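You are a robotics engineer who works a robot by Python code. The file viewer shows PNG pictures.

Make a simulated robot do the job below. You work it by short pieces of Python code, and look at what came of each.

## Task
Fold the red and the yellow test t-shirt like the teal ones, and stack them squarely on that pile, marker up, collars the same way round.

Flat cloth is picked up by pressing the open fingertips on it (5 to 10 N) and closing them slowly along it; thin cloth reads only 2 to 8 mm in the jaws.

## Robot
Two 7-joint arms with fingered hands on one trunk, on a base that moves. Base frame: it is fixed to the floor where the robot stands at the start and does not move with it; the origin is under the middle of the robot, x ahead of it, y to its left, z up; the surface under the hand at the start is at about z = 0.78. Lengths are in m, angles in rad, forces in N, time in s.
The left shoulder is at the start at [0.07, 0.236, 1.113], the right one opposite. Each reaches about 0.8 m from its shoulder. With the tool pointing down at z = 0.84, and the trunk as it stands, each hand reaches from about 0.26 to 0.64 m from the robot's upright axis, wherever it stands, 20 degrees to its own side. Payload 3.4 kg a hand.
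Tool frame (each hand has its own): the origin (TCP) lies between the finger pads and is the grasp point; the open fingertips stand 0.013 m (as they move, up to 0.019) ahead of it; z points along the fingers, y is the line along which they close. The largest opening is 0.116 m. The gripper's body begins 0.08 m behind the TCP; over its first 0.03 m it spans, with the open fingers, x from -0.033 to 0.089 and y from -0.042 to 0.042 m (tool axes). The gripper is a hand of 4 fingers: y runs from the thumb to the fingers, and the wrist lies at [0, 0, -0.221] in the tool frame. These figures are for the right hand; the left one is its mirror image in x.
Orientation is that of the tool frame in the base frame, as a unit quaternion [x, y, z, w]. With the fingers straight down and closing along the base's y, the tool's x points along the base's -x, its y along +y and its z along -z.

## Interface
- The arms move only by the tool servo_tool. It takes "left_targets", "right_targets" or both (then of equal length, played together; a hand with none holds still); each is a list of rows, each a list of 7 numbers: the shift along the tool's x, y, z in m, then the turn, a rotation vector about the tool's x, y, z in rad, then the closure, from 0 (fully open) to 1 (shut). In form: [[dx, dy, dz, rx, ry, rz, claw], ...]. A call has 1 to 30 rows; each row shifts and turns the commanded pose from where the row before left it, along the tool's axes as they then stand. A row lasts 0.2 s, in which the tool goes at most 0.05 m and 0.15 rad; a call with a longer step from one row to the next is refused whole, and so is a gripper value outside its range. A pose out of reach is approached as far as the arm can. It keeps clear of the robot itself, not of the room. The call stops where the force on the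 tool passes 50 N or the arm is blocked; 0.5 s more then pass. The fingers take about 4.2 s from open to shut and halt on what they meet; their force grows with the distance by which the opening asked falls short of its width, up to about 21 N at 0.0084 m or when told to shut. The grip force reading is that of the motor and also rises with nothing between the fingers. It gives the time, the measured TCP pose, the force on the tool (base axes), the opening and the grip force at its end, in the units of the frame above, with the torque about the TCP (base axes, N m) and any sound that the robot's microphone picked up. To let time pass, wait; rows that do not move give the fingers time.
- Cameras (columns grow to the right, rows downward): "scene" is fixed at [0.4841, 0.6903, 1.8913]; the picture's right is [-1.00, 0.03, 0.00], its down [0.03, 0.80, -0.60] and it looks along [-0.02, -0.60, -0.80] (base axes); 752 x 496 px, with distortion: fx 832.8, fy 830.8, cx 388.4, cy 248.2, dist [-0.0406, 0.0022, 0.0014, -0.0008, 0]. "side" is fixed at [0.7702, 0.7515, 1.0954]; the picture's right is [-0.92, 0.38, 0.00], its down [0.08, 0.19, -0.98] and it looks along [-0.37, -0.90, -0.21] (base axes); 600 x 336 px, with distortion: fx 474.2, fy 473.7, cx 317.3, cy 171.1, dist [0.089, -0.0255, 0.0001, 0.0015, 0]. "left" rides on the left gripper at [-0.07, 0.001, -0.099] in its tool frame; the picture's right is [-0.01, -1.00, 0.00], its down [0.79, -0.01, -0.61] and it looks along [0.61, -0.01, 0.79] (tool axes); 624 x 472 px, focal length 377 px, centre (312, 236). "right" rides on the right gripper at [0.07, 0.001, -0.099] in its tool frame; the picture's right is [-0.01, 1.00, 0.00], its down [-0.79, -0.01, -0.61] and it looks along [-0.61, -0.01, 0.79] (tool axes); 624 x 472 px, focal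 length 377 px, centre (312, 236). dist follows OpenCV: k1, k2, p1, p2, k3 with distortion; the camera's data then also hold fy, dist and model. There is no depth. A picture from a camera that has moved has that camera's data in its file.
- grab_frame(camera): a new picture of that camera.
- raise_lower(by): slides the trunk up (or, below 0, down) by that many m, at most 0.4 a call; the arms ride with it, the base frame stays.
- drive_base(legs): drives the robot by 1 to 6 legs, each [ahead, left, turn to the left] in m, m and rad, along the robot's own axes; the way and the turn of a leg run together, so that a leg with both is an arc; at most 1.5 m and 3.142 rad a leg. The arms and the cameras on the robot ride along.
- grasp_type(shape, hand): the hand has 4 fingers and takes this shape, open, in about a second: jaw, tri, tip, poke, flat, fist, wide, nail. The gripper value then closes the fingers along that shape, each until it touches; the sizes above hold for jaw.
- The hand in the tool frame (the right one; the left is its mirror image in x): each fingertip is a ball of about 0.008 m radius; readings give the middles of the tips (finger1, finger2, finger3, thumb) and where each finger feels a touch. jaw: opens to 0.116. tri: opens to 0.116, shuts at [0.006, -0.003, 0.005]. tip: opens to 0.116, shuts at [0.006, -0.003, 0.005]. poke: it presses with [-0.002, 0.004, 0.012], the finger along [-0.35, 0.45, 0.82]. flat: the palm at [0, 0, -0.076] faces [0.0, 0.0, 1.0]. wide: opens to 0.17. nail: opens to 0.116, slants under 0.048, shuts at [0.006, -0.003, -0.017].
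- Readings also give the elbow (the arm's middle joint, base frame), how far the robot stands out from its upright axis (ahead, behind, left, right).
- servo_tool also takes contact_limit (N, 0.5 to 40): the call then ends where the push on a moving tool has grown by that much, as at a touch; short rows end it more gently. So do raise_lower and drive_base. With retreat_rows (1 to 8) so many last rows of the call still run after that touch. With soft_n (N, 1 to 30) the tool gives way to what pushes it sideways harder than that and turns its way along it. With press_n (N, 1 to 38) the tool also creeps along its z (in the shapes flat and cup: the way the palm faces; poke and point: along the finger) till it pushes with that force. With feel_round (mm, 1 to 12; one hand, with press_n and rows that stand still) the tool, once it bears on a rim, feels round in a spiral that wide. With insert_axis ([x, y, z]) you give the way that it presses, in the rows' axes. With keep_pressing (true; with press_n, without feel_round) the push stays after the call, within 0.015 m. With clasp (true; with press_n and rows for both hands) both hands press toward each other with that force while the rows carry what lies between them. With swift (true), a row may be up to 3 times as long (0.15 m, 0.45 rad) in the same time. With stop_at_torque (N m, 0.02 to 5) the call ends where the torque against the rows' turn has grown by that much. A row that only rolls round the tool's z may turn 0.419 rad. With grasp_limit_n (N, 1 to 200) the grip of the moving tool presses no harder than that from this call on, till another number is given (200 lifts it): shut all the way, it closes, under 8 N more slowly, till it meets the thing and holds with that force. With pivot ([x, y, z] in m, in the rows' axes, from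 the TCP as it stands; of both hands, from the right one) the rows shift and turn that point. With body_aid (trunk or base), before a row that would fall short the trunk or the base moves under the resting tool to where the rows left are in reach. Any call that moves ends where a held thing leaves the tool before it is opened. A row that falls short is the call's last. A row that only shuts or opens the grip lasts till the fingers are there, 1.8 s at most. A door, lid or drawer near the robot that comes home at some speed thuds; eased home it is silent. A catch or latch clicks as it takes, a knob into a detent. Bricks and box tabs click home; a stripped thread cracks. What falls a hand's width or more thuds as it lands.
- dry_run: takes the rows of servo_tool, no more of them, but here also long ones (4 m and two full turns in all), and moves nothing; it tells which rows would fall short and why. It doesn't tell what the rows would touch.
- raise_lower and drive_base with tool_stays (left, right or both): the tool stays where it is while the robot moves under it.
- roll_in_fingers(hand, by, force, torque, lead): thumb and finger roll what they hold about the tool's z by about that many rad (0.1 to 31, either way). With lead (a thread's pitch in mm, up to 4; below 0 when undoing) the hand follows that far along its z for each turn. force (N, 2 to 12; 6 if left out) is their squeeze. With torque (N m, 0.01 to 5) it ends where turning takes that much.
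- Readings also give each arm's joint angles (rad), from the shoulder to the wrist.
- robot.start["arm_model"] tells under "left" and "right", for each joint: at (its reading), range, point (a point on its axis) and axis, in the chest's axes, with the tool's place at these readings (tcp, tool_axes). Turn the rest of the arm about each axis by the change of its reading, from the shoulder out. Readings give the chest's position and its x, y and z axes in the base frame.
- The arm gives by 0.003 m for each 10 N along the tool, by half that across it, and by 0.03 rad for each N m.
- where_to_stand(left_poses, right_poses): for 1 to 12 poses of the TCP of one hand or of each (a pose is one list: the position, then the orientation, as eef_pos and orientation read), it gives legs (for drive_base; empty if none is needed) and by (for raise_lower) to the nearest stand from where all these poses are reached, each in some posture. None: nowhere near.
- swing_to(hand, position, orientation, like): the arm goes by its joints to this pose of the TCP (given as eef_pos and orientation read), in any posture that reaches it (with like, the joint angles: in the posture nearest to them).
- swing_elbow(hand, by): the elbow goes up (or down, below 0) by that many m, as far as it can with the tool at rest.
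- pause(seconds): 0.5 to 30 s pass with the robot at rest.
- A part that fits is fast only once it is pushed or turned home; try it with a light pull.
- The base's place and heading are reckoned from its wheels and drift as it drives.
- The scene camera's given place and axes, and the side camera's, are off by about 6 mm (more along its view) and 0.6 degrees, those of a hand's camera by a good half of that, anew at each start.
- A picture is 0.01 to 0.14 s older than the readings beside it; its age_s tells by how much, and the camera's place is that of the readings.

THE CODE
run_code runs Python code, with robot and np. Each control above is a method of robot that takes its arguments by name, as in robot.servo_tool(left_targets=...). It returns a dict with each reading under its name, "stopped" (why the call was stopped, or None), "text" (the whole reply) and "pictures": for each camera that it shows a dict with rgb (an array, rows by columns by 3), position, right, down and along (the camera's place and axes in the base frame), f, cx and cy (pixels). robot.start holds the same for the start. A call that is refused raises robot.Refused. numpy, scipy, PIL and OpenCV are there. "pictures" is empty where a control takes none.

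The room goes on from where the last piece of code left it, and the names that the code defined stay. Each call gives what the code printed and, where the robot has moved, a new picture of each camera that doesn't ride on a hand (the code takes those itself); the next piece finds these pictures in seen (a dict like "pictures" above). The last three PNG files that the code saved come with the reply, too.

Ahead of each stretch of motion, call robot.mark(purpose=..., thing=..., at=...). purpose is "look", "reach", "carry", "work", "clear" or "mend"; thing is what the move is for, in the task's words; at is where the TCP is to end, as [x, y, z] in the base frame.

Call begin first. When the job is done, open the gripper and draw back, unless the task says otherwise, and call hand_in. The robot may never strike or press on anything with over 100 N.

Request:
begin()

```text
The code runs in /workdir/runs/start0.
time_s: 0.0
left_eef_pos: [0.4268, 0.3131, 1.0275]
left_orientation: [-0.001, 1.0, 0.0, 0.0]
left_force: [0.0, 0.0, 0.0]
left_torque: [0.0, 0.0, 0.0]
left_width: 0.1158
left_grasp_force: 0.0
left_shape: jaw
left_fingertips: [[-0.0189, 0.0662, 0.0052], [0.019, 0.0669, 0.0044], [0.0188, -0.0669, 0.0046], [-0.019, -0.0665, 0.0049]]
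left_joint angles: [2.389, 1.157, -2.1, 1.883, 1.932, -1.7, 2.238]
left_elbow: [0.171, 0.476, 1.201]
right_eef_pos: [0.5337, -0.1813, 1.087]
right_orientation: [0.0, 1.0, 0.0, 0.0]
right_force: [0.0, 0.0, 0.0]
right_torque: [0.0, 0.0, 0.0]
right_width: 0.1158
right_grasp_force: 0.1
right_shape: jaw
right_fingertips: [[0.0189, 0.0664, 0.0055], [-0.0195, 0.0653, 0.0046], [-0.0183, -0.0663, 0.005], [0.0189, -0.0654, 0.0043]]
right_joint angles: [2.217, 0.504, -1.97, 1.241, -1.03, 1.696, 2.229]
right_elbow: [0.278, -0.345, 1.256]
trunk travel left (down, up): [-0.62, 0.32]
robot x, y, heading: [-0.0002, -0.0033, 0.0]
stands out: [0.58, 0.26, 0.55, 0.42]
chest position: [0.0031, 0.0007, 1.1134]
chest axes: [[1.0, 0.0, -0.0027], [0.0, 1.0, -0.0006], [0.0027, 0.0006, 1.0]]
at 0 s; pictures: scene, side
```

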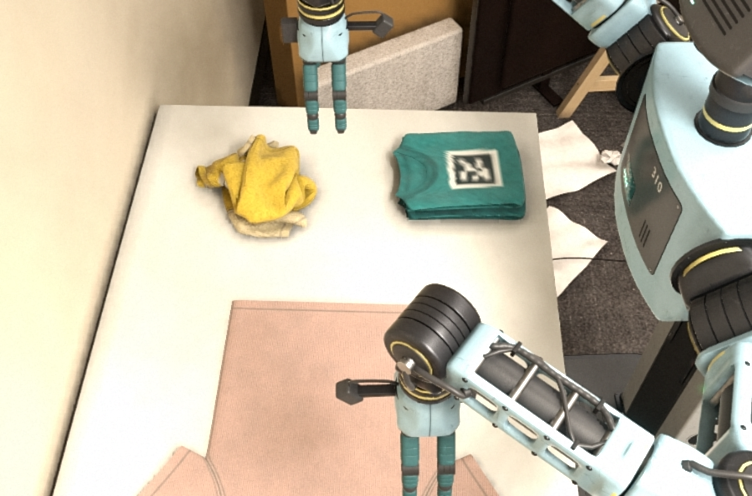

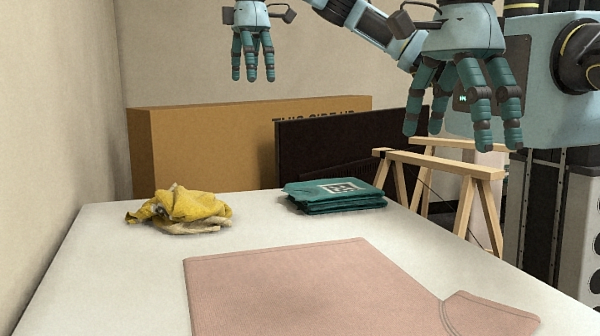

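```python
from PIL import Image
import cv2, os
print(os.getcwd())
print(robot.start.keys())
for k,v in robot.start.items():
    if k not in ('pictures','text'): print(k, v)
P={}
for c in ['scene','side','left','right']:
    r=robot.grab_frame(camera=c)
    P[c]=r['pictures'][c]
    print(c,{k:v for k,v in P[c].items() if k!='rgb'})
def save(p,name,s=1,box=None):
    im=Image.fromarray(p['rgb'] if isinstance(p,dict) else p)
    if box: im=im.crop(box)
    if s!=1: im=im.resize((int(im.width*s),int(im.height*s)),Image.LANCZOS)
    im.save(name)
save(P['scene'],'scene0.png',2)
save(P['left'],'left0.png',1.5)
save(P['right'],'right0.png',1.5)
```

```text
/workdir/runs/start0
dict_keys(['stopped', 'text', 'time_s', 'left_eef_pos', 'left_orientation', 'left_force', 'left_torque', 'left_width', 'left_grasp_force', 'left_shape', 'left_fingertips', 'left_joint angles', 'left_elbow', 'right_eef_pos', 'right_orientation', 'right_force', 'right_torque', 'right_width', 'right_grasp_force', 'right_shape', 'right_fingertips', 'right_joint angles', 'right_elbow', 'trunk travel left (down, up)', 'robot x, y, heading', 'stands out', 'chest position', 'chest axes', 'pictures', 'arm_model'])
stopped None
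time_s 0.0
left_eef_pos [0.4268, 0.3131, 1.0275]
left_orientation [-0.001, 1.0, 0.0, 0.0]
left_force [0.0, 0.0, 0.0]
left_torque [0.0, 0.0, 0.0]
left_width 0.1158
left_grasp_force 0.0
left_shape jaw
left_fingertips [[-0.0189, 0.0662, 0.0052], [0.019, 0.0669, 0.0044], [0.0188, -0.0669, 0.0046], [-0.019, -0.0665, 0.0049]]
left_joint angles [2.389, 1.157, -2.1, 1.883, 1.932, -1.7, 2.238]
left_elbow [0.171, 0.476, 1.201]
right_eef_pos [0.5337, -0.1813, 1.087]
right_orientation [0.0, 1.0, 0.0, 0.0]
right_force [0.0, 0.0, 0.0]
right_torque [0.0, 0.0, 0.0]
right_width 0.1158
right_grasp_force 0.1
right_shape jaw
right_fingertips [[0.0189, 0.0664, 0.0055], [-0.0195, 0.0653, 0.0046], [-0.0183, -0.0663, 0.005], [0.0189, -0.0654, 0.0043]]
right_joint angles [2.217, 0.504, -1.97, 1.241, -1.03, 1.696, 2.229]
right_elbow [0.278, -0.345, 1.256]
trunk travel left (down, up) [-0.62, 0.32]
robot x, y, heading [-0.0002, -0.0033, 0.0]
stands out [0.58, 0.26, 0.55, 0.42]
chest position [0.0031, 0.0007, 1.1134]
chest axes [[1.0, 0.0, -0.0027], [0.0, 1.0, -0.0006], [0.0027, 0.0006, 1.0]]
arm_model {'left': {'at': [2.38901, 1.15646, -2.09893, 1.88356, 1.93138, -1.70013, 2.23751], 'range': [[-1.15192, 2.96706], [-0.40143, 2.56563], [-2.56563, 2.56563], [0.03491, 2.51327], [-2.86234, 2.86234], [-2.00713, 2.00713], [-3.00197, 3.00197]], 'point': [[0.0669, 0.1685, 0.0004], [0.0669, 0.2354, 0.0004], [0.0895, 0.3105, 0.0246], [0.168, 0.4757, 0.0879], [0.2592, 0.4381, 0.1109], [0.42, 0.3117, 0.1383], [0.4203, 0.3118, 0.0833]], 'axis': [[0.0, -1.0, -0.0006], [-0.7318, -0.0004, 0.6815], [-0.2744, -0.9152, -0.2952], [0.3177, 0.2035, -0.9261], [-0.7792, 0.6126, -0.1327], [-0.6177, -0.7864, -0.0037], [-0.0052, -0.0006, 1.0]], 'slides': [False, False, False, False, False, False, False], 'tcp': [0.4211, 0.3119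, -0.0831], 'tool_axes': [[-1.0, -0.001, -0.0052], [-0.001, 1.0, 0.0006], [0.0052, 0.0006, -1.0]]}, 'right': {'at': [2.2157, 0.5051, -1.97117, 1.24163, -1.03044, 1.69716, 2.22844], 'range': [[-1.15192, 2.96706], [-0.40143, 2.56563], [-2.56563, 2.56563], [0.03491, 2.51327], [-2.86234, 2.86234], [-2.00713, 2.00713], [-3.00197, 3.00197]], 'point': [[0.0669, -0.1699, 0.0002], [0.0669, -0.2368, 0.0001], [0.1242, -0.2765, 0.0434], [0.2747, -0.3461, 0.1433], [0.3644, -0.3079, 0.1707], [0.5263, -0.1828, 0.1978], [0.5266, -0.1827, 0.1428]], 'axis': [[0.0, -1.0, -0.0006], [0.6034, 0.0005, -0.7975], [0.6979, -0.4843, 0.5277], [-0.4052, 0.3406, 0.8484], [0.7845, 0.6061, 0.1313], [-0.611, 0.7916, -0.0033], [0.0063, 0.0007, -1.0]], 'slides': [False, False, False, False, False, False, False], 'tcp': [0.5277, -0.1826, -0.0236], 'tool_axes': [[-1.0, 0.0002, -0.0063], [0.0002, 1.0, 0.0007], [0.0063, 0.0007, -1.0]]}}
scene {'position': array([0.4841, 0.6903, 1.8913]), 'right': array([-0.9995,  0.0328,  0.    ]), 'down': array([ 0.0264,  0.8018, -0.597 ]), 'along': array([-0.0196, -0.5967, -0.8022]), 'f': 832.8, 'cx': 388.4, 'cy': 248.2, 'fy': 830.8, 'dist': array([-0.0406,  0.0022,  0.0014, -0.0008,  0.    ]), 'model': 'radial', 'age_s': 0.045}
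side {'position': array([0.7702, 0.7515, 1.0954]), 'right': array([-0.9242,  0.3819,  0.    ]), 'down': array([ 0.0803,  0.1942, -0.9777]), 'along': array([-0.3734, -0.9035, -0.2102]), 'f': 474.2, 'cx': 317.3, 'cy': 171.1, 'fy': 473.7, 'dist': array([ 0.089 , -0.0255,  0.0001,  0.0015,  0.    ]), 'model': 'radial', 'age_s': 0.041}
left {'position': array([0.497 , 0.3136, 1.1267]), 'right': array([ 0.0117, -0.9999,  0.    ]), 'down': array([-0.7942, -0.0092,  0.6076]), 'along': array([-0.6075, -0.0071, -0.7942]), 'f': 376.6, 'cx': 312.0, 'cy': 236.0, 'age_s': 0.023}
right {'position': array([ 0.4636, -0.1812,  1.1859]), 'right': array([ 0.008,  1.   , -0.   ]), 'down': array([ 0.795 , -0.0063,  0.6066]), 'along': array([ 0.6066, -0.0049, -0.795 ]), 'f': 376.6, 'cx': 312.0, 'cy': 236.0, 'age_s': 0.036}
at 0 s; pictures: scene0.png, left0.png, right0.png
```

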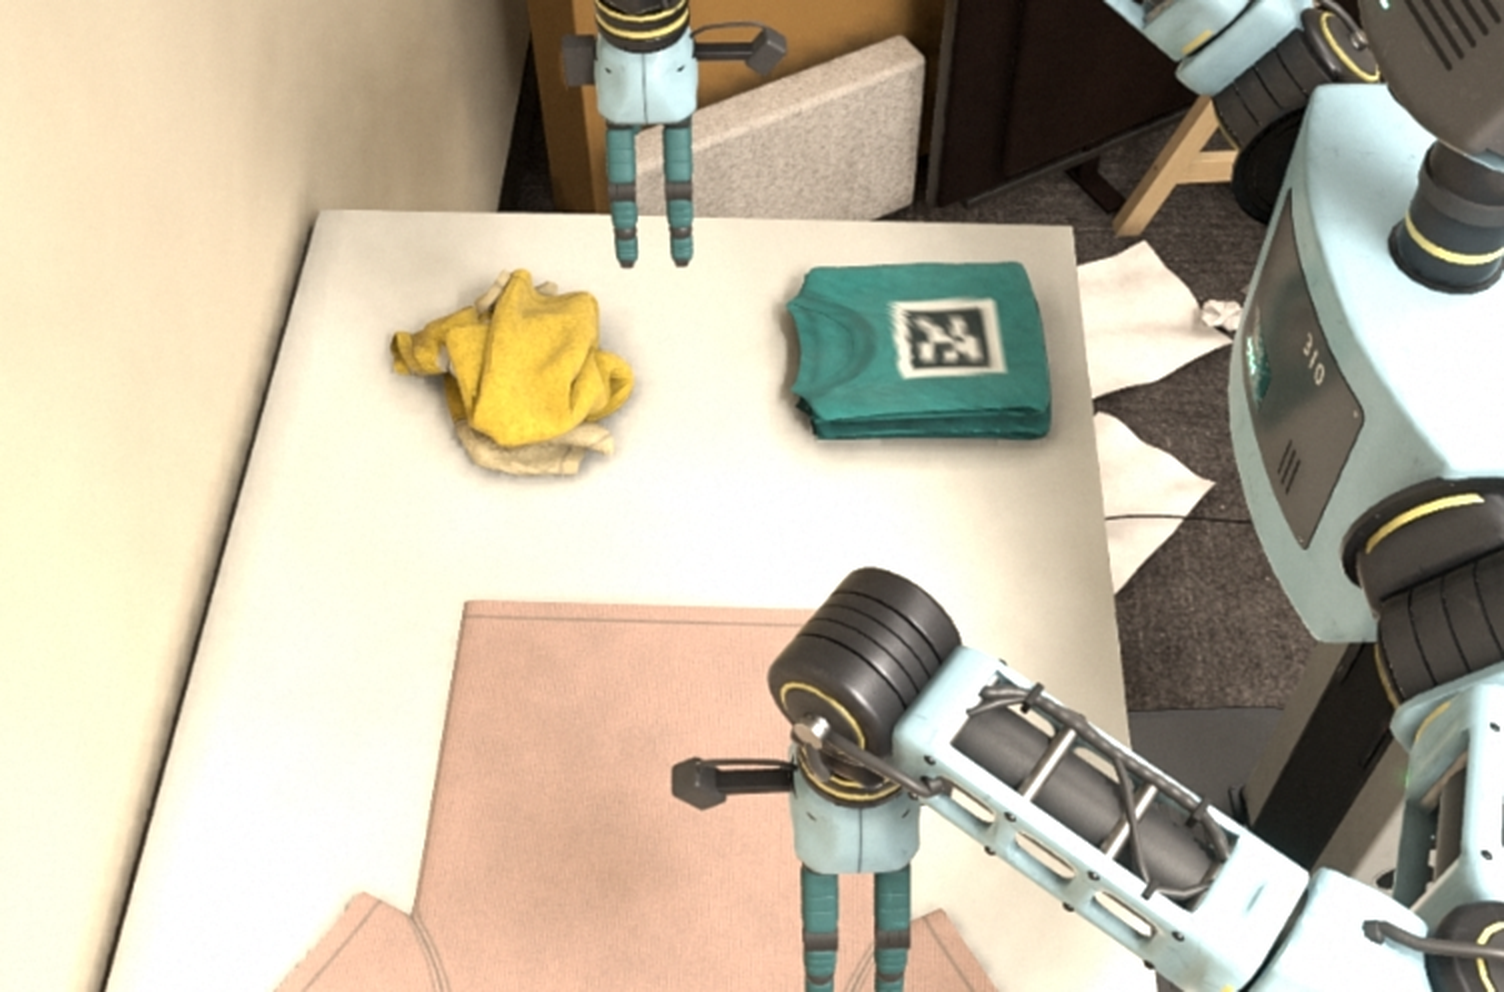

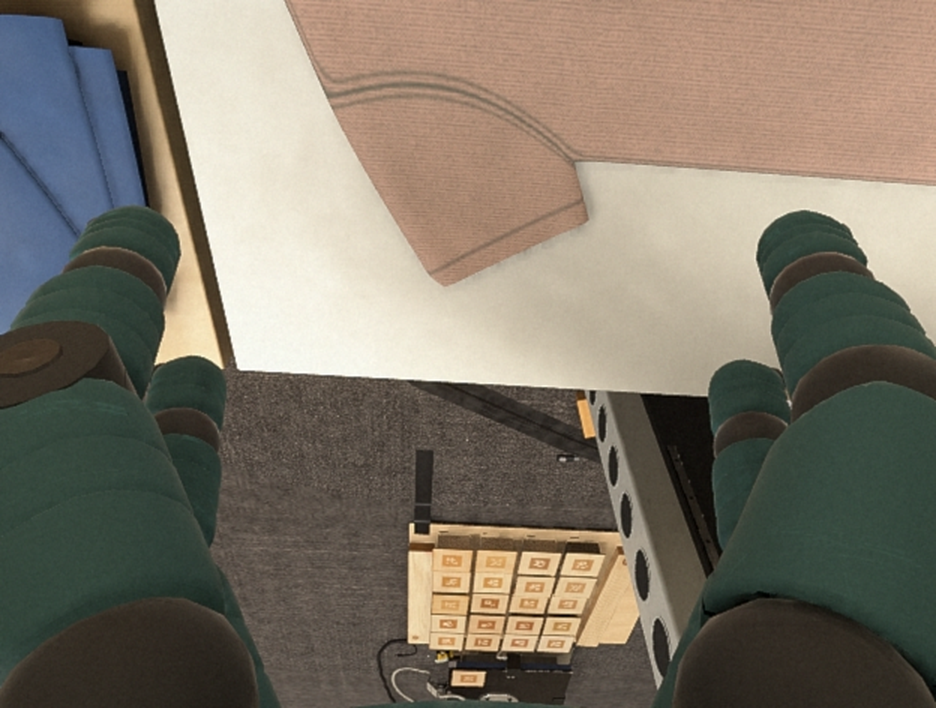

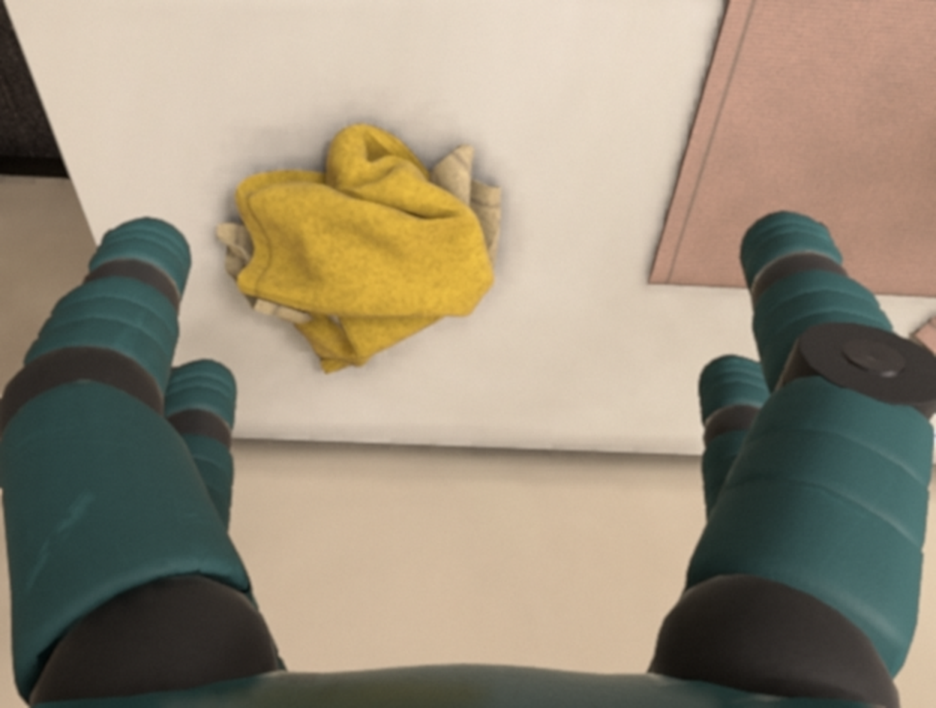

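```python
from scipy.spatial.transform import Rotation as Rot
from PIL import ImageDraw
ZT=0.78
def proj(p,X):
    X=np.asarray(X,float); d=X-p['position']
    x=d@p['right']; y=d@p['down']; z=d@p['along']
    x=x/z; y=y/z
    if 'dist' in p and p['dist'] is not None:
        k1,k2,p1,p2,k3=p['dist']; r2=x*x+y*y
        c=1+k1*r2+k2*r2*r2+k3*r2**3
        x,y=x*c+2*p1*x*y+p2*(r2+2*x*x), y*c+p1*(r2+2*y*y)+2*p2*x*y
    u=p['f']*x+p['cx']; v=p.get('fy',p['f'])*y+p['cy']
    u=np.where(z>0,u,-1e4)
    return np.stack([u,v],-1)
def ray(p,u,v):
    K=np.array([[p['f'],0,p['cx']],[0,p.get('fy',p['f']),p['cy']],[0,0,1]])
    D=np.array(p['dist'],float) if 'dist' in p and p['dist'] is not None else np.zeros(5)
    x,y=cv2.undistortPoints(np.array([[[u,v]]],float),K,D)[0,0]
    d=p['right']*x+p['down']*y+p['along']
    return d/np.linalg.norm(d)
def bp(p,u,v,z=None):
    z=ZT if z is None else z
    d=ray(p,u,v); t=(z-p['position'][2])/d[2]
    return p['position']+t*d
def tri(obs):
    A=np.zeros((3,3)); b=np.zeros(3)
    for p,u,v in obs:
        d=ray(p,u,v); M=np.eye(3)-np.outer(d,d); A+=M; b+=M@p['position']
    X=np.linalg.solve(A,b)
    return X,[np.round(proj(p,X)-[u,v],1) for p,u,v in obs]
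def ortho(p,xr=(0.15,0.95),yr=(-0.6,0.7),z=None,res=0.001,grid=0.05,name=None):
    # picture: up=+x, left=+y
    z=ZT if z is None else z
    xs=np.arange(xr[1],xr[0],-res); ys=np.arange(yr[1],yr[0],-res)
    Y,X=np.meshgrid(ys,xs)
    uv=proj(p,np.stack([X,Y,np.full_like(X,z)],-1)).astype(np.float32)
    im=cv2.remap(p['rgb'],uv[...,0],uv[...,1],cv2.INTER_CUBIC)
    I=Image.fromarray(im)
    if grid:
        d=ImageDraw.Draw(I,'RGBA')
        for gx in np.arange(np.ceil(xr[0]/grid)*grid,xr[1],grid):
            r=(xr[1]-gx)/res; d.line([(0,r),(I.width,r)],fill=(0,0,255,60)); d.text((2,r-11),'%.2f'%gx,fill=(255,0,0,255))
        for gy in np.arange(np.ceil(yr[0]/grid)*grid,yr[1],grid):
            c=(yr[1]-gy)/res; d.line([(c,0),(c,I.height)],fill=(0,0,255,60)); d.text((c+2,2),'%.2f'%gy,fill=(255,0,0,255))
    if name: I.save(name)
    return np.array(I)
P0=dict(P)
ortho(P['scene'],name='o_scene.png')
ortho(P['side'],name='o_side.png')
a=ortho(P['left']); b=ortho(P['right'])
c=np.where((b.sum(-1)>150)[...,None],b,a); c[:,:500]=a[:,:500]
save(c,'o_hand.png')
```

```text
at 0 s; pictures: o_scene.png, o_side.png, o_hand.png
```

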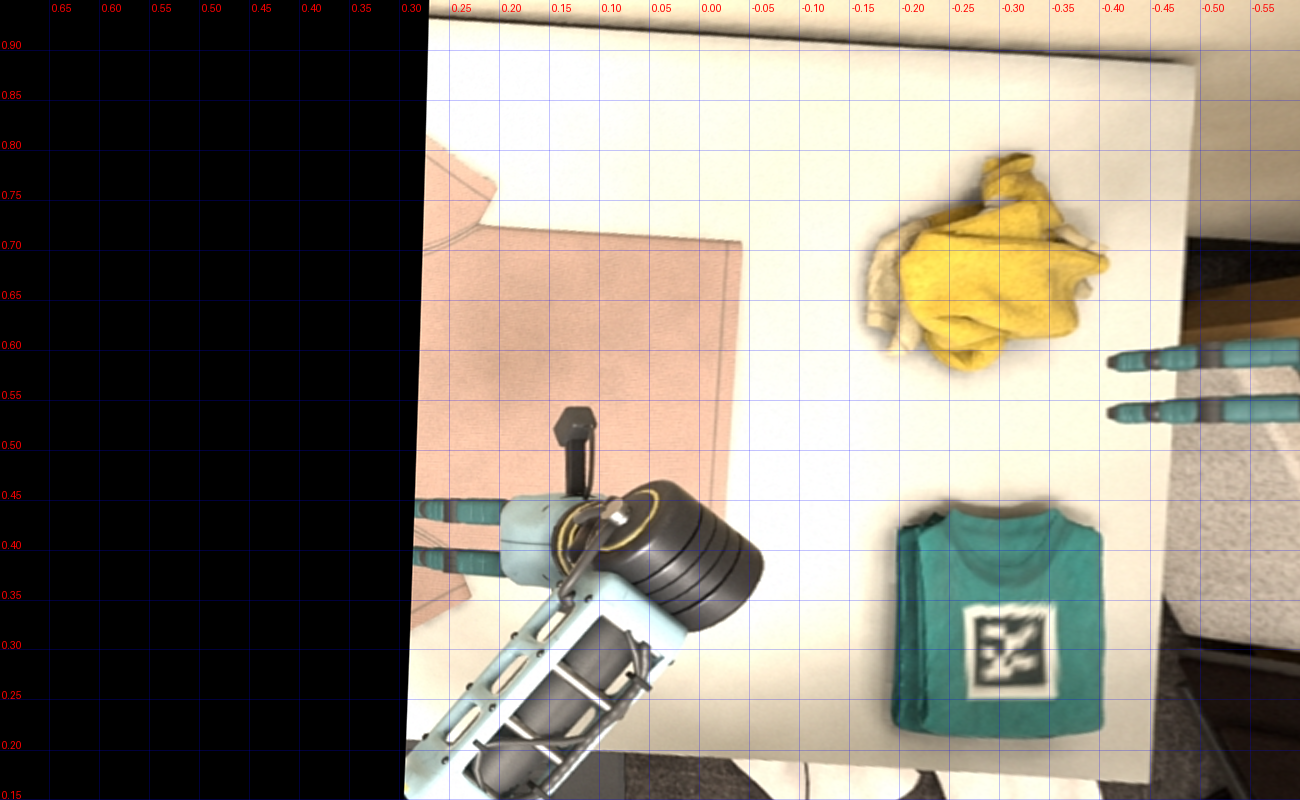

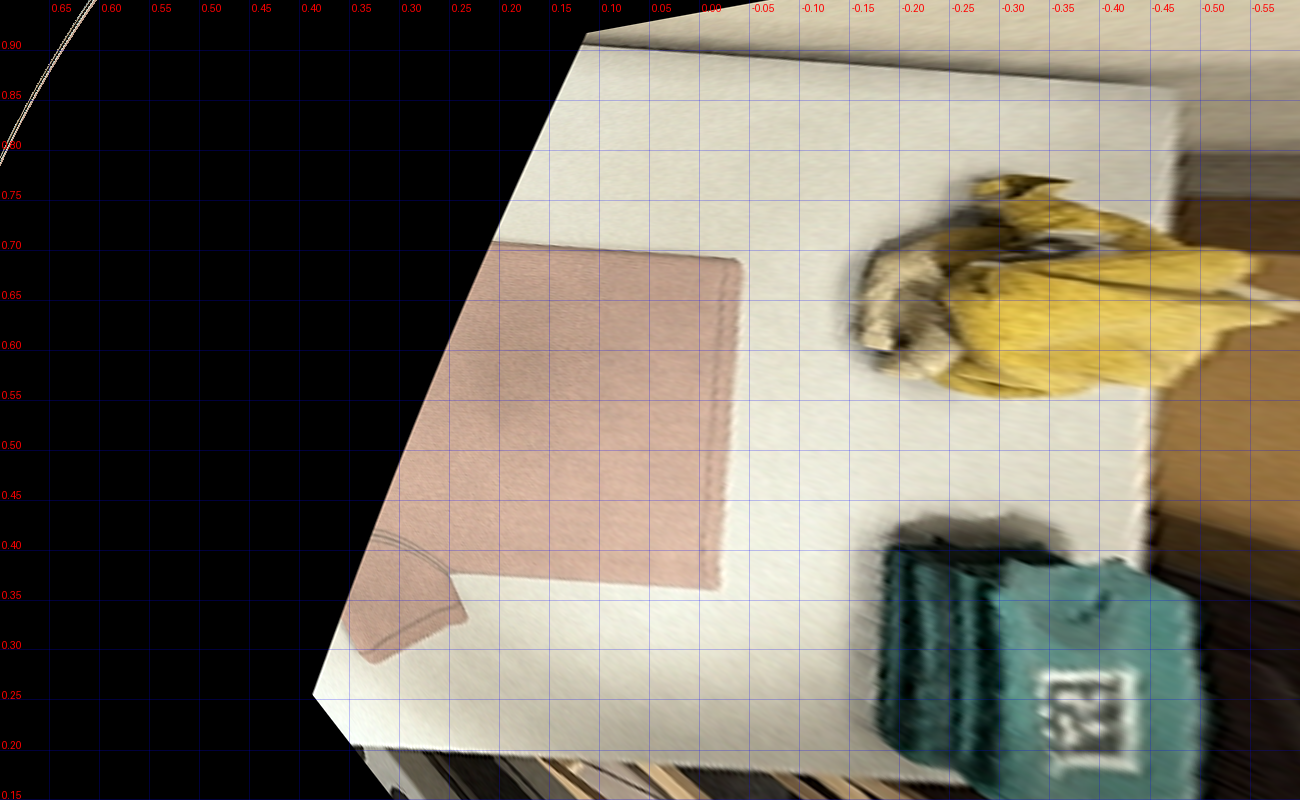

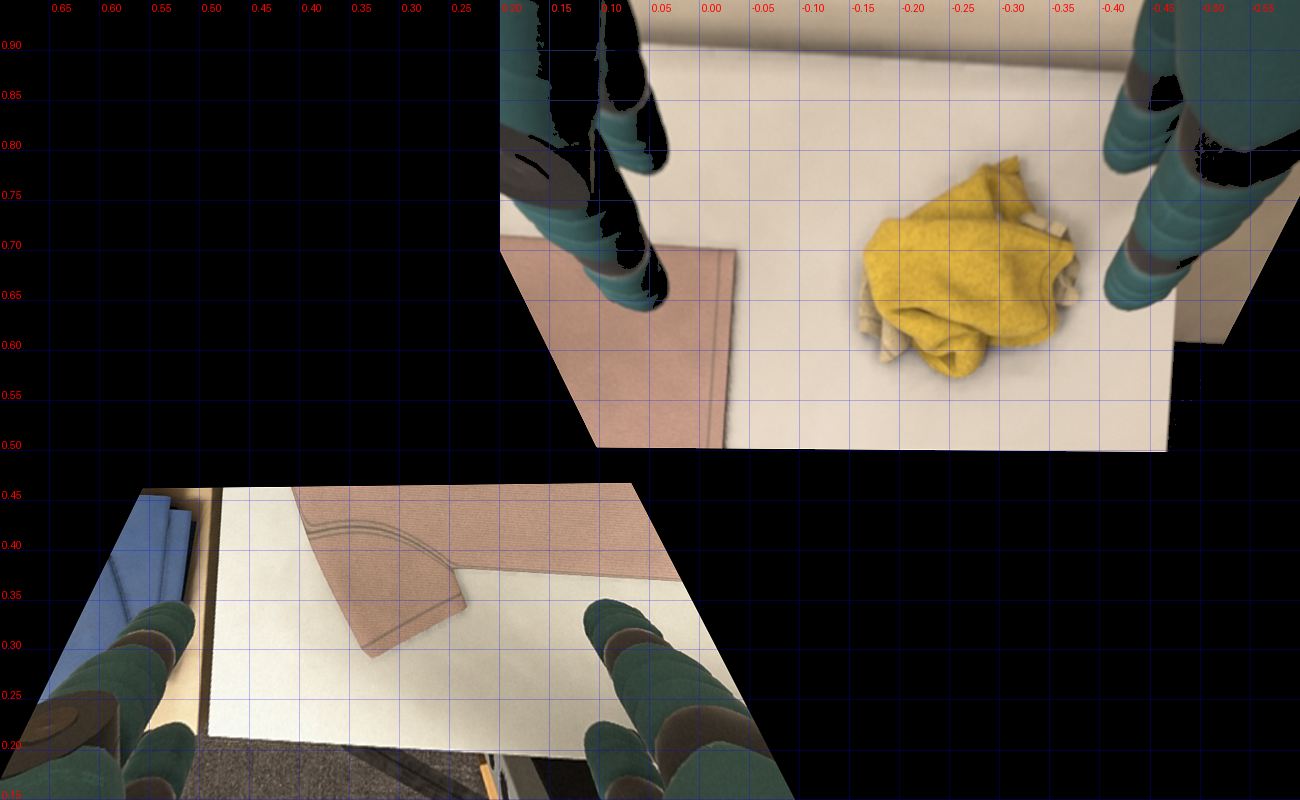

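```python
def avg(cam,n=8):
    fr=[robot.grab_frame(camera=cam)['pictures'][cam] for i in range(n)]
    p=dict(fr[0]); p['rgb']=np.mean([f['rgb'].astype(float) for f in fr],0).astype(np.uint8); return p
S=avg('scene'); D=avg('side')
save(S,'teal_scene.png',7,(375,115,545,235))
save(D,'teal_side.png',9,(265,160,405,230))
save(D,'yel_side.png',9,(110,170,250,245))
```

```text
at 0 s; pictures: teal_scene.png, teal_side.png, yel_side.png
```

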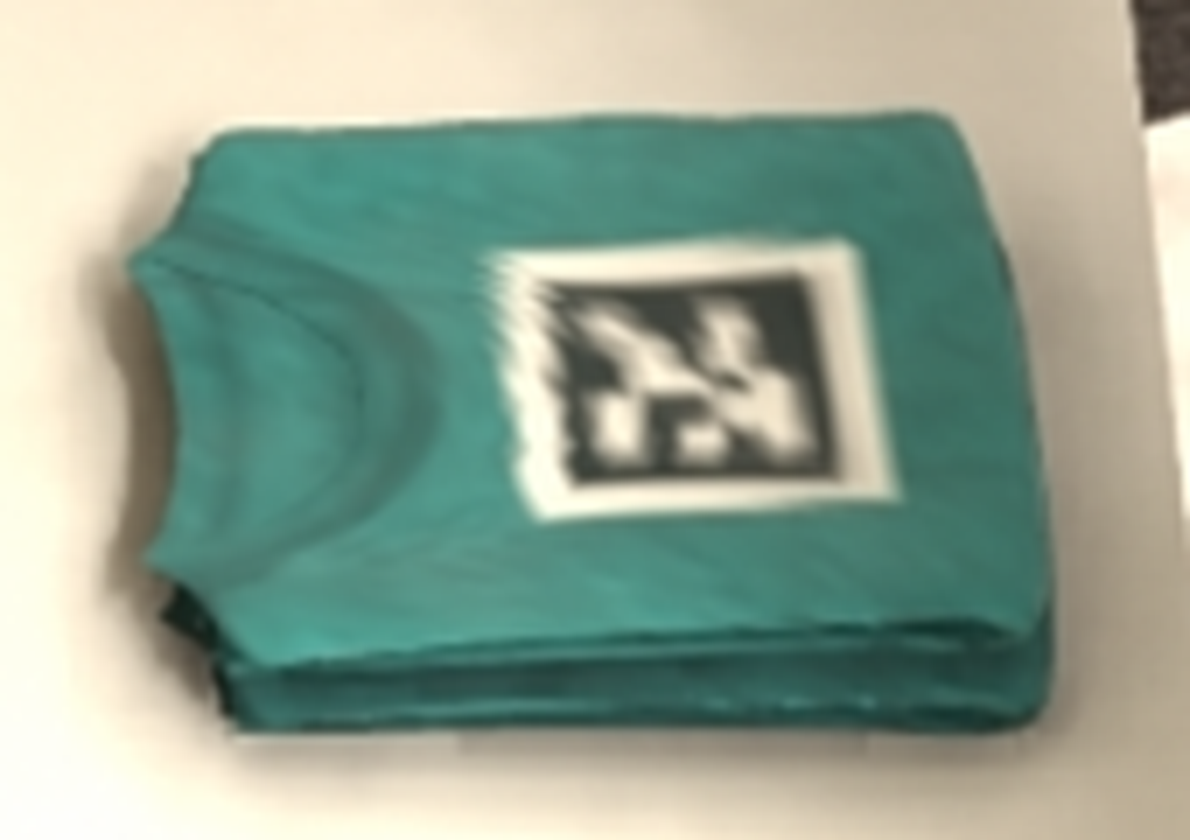

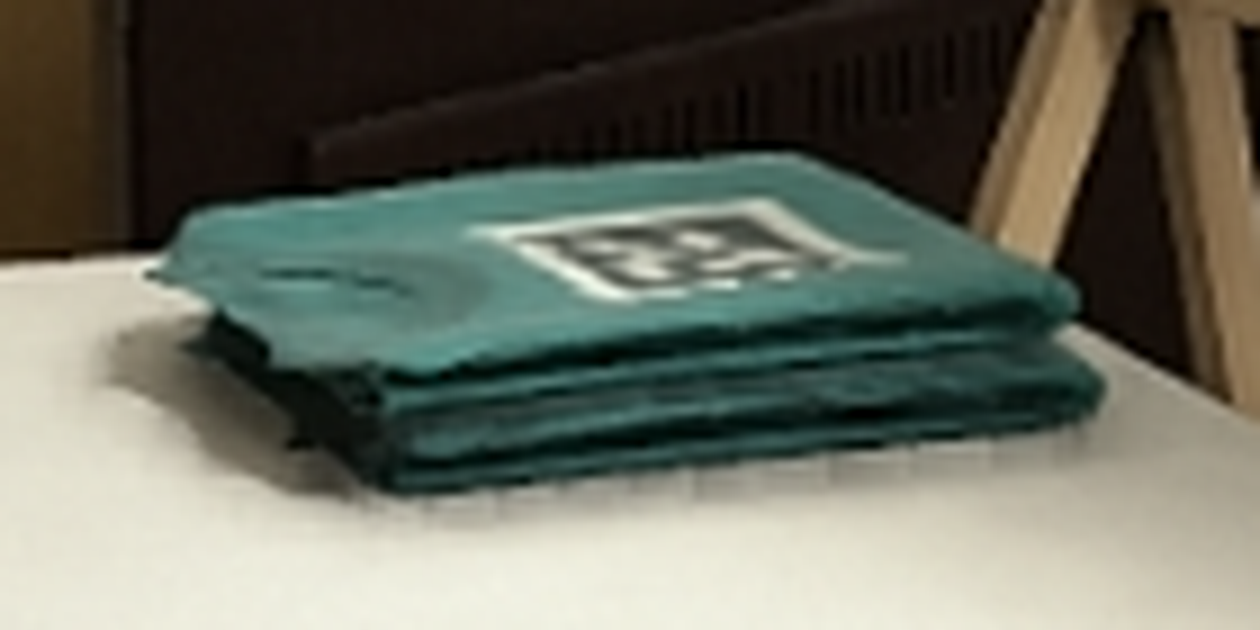

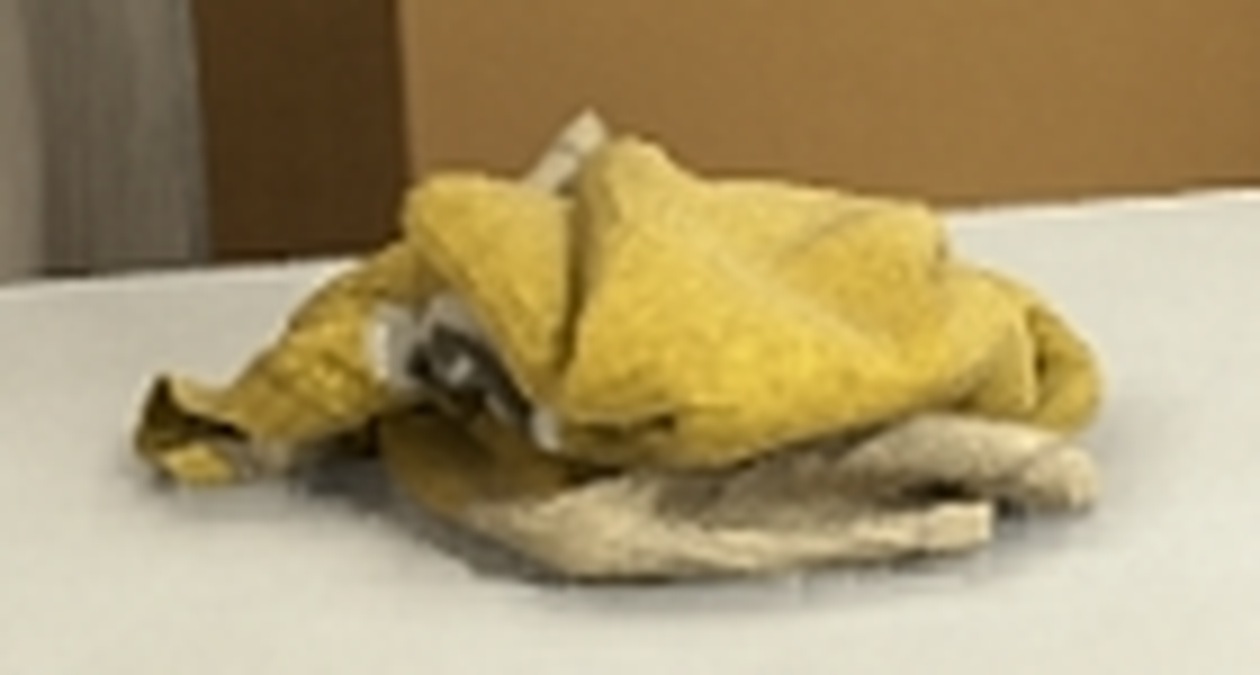

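```python
def s_(u,v): return (S,375+u/7-0.5,115+v/7-0.5)
def d_(u,v): return (D,265+u/9-0.5,160+v/9-0.5)
for n,a,b in [('m1',(485,255),(470,232)),('m2',(855,240),(770,198)),('m3',(900,497),(880,258)),('m4',(535,520),(595,300)),
 ('c1',(220,135),(190,215)),('c2',(950,115),(795,153)),('c3',(1040,635),(1080,295)),('c4',(265,665),(390,375)),('n1',(130,265),(150,272)),('n2',(148,565),(275,360)),('b4',(240,728),(390,490)),('b3',(1045,722),(1100,415))]:
    X,e=tri([s_(*a),d_(*b)]); print(n,X.round(3),e)
print('hem far', tri([(S,233,300.5),(D,183,259),(P0['right'],649/1.5,283/1.5)]))
print('hem far', tri([(S,233,300.5),(P0['right'],649/1.5,283/1.5)]))
print('sleeve near', tri([(S,470,455),(D,461,290),(P0['left'],587/1.5,221/1.5)]))
print('table corner', tri([(S,159,105),(D,84,204)]))
for n,(u,v) in dict(pit=(576,160),cuffA=(587,221),cuffB=(446,286),sh=(331,98),edge=(287,0),side=(936,184),tc=(238,368),te=(155,0),te2=(705,397)).items(): print(n,bp(P0['left'],u/1.5,v/1.5).round(3))
for n,(u,v) in dict(hem=(649,283),hem2=(727,0),side=(936,295)).items(): print(n,bp(P0['right'],u/1.5,v/1.5).round(3))
```

```text
m1 [ 0.344 -0.312  0.817] [array([5.6, 3.2]), array([-4.3, -1.4])]
m2 [ 0.251 -0.313  0.817] [array([5.4, 3.3]), array([-4.1, -1.3])]
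m3 [ 0.253 -0.231  0.818] [array([3. , 1.8]), array([-2.3, -0.7])]
m4 [ 0.341 -0.226  0.817] [array([4.1, 2.4]), array([-3.3, -1. ])]
c1 [ 0.409 -0.357  0.817] [array([5.2, 2.7]), array([-3.9, -1.2])]
c2 [ 0.222 -0.355  0.819] [array([5.2, 3.2]), array([-3.9, -1.2])]
c3 [ 0.223 -0.185  0.817] [array([4.4, 3. ]), array([-3.6, -1.1])]
c4 [ 0.41  -0.187  0.813] [array([2.9, 1.6]), array([-2.4, -0.7])]
n1 [ 0.434 -0.317  0.812] [array([5.1, 2.6]), array([-3.9, -1.2])]
n2 [ 0.434 -0.217  0.813] [array([5. , 2.7]), array([-4.1, -1.3])]
b4 [ 0.413 -0.189  0.785] [array([4.4, 2.5]), array([-3.7, -1.2])]
b3 [ 0.217 -0.184  0.784] [array([4.6, 3.2]), array([-3.8, -1.2])]
hem far (array([ 0.69837572, -0.03492224,  0.78400172]), [array([5. , 1.5]), array([-5.1, -1. ]), array([ 0.3, -0.1])])
hem far (array([ 0.70295997, -0.03590588,  0.78370502]), [array([2.2, 1.1]), array([-1.2,  3. ])])
sleeve near (array([0.34754008, 0.23876883, 0.78872053]), [array([5.7, 2.9]), array([-7.1, -2.5]), array([-2.8, -1.3])])
table corner (array([ 0.87239537, -0.48867995,  0.78040425]), [array([6.3, 1.6]), array([-5.5, -1.2])])
pit [0.382 0.246 0.78 ]
cuffA [0.342 0.234 0.78 ]
cuffB [0.292 0.327 0.78 ]
sh [0.416 0.391 0.78 ]
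edge [0.463 0.408 0.78 ]
side [0.37  0.018 0.78 ]
tc [0.216 0.491 0.78 ]
te [0.463 0.477 0.78 ]
te2 [0.19  0.116 0.78 ]
hem [ 0.701 -0.034  0.78 ]
hem2 [ 0.502 -0.023  0.78 ]
side [0.714 0.209 0.78 ]
at 0 s; pictures: none, as the robot has not moved
```

```python
save(D,'side_full.png',2.4)
save(S,'scene_r.png',3,(480,0,752,496))
for n,(u,v) in dict(chestfront=(445,112),chestbot=(470,143),col=(521,200),col2=(519,270)).items():
    d=ray(D,u,v)
    for y in (0.1,0,-0.1):
        t=(y-D['position'][1])/d[1]; print(n,y,(D['position']+t*d).round(3))
```

```text
chestfront 0.1 [0.273 0.1   1.025]
chestfront 0 [0.197 0.    1.014]
chestfront -0.1 [ 0.12  -0.1    1.003]
chestbot 0.1 [0.218 0.1   0.97 ]
chestbot 0 [0.133 0.    0.951]
chestbot -0.1 [ 0.048 -0.1    0.931]
col 0.1 [0.093 0.1   0.856]
col 0 [-0.01   0.     0.819]
col -0.1 [-0.114 -0.1    0.782]
col2 0.1 [0.084 0.1   0.716]
col2 0 [-0.022 -0.     0.658]
col2 -0.1 [-0.127 -0.1    0.599]
at 0 s; pictures: side_full.png, scene_r.png
```

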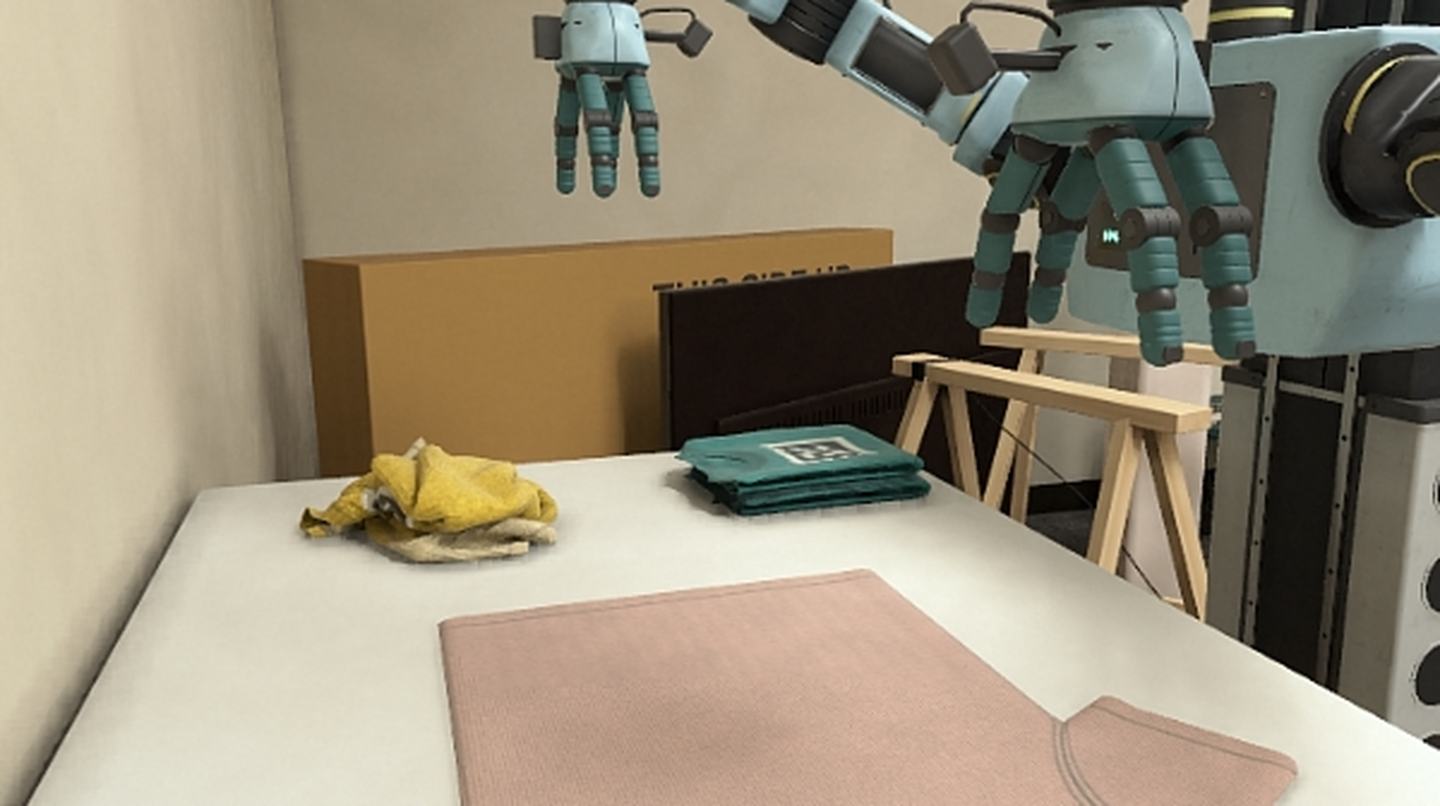

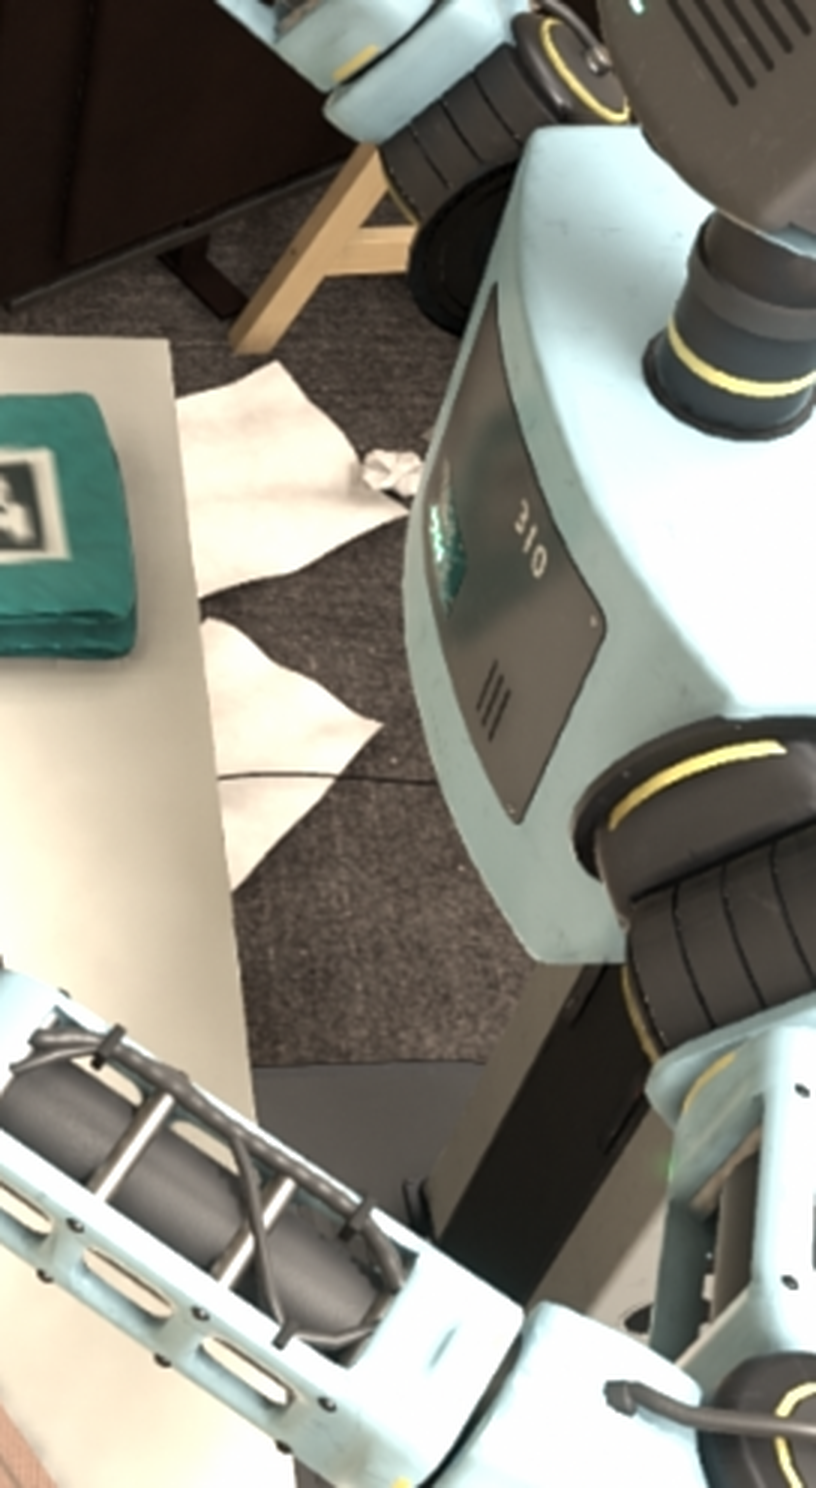

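```python
ortho(P0['left'],xr=(-2.0,0.6),yr=(-1.5,1.5),z=0.0,res=0.003,grid=0.25,name='fl_left.png')
ortho(S,xr=(-0.8,0.6),yr=(-1.8,0.4),z=0.0,res=0.002,grid=0.1,name='fl_scene.png')
save(P0['left'],'l_z.png',3,(130,230,500,472))
print(tri([(S,480+430/3,1190/3),(P0['left'],612/1.5,440/1.5)]))
```

```text
(array([0.12289731, 0.1640594 , 0.77493777]), [array([-0.8, 11.4]), array([11.7,  5.5])])
at 0 s; pictures: fl_left.png, fl_scene.png, l_z.png
```

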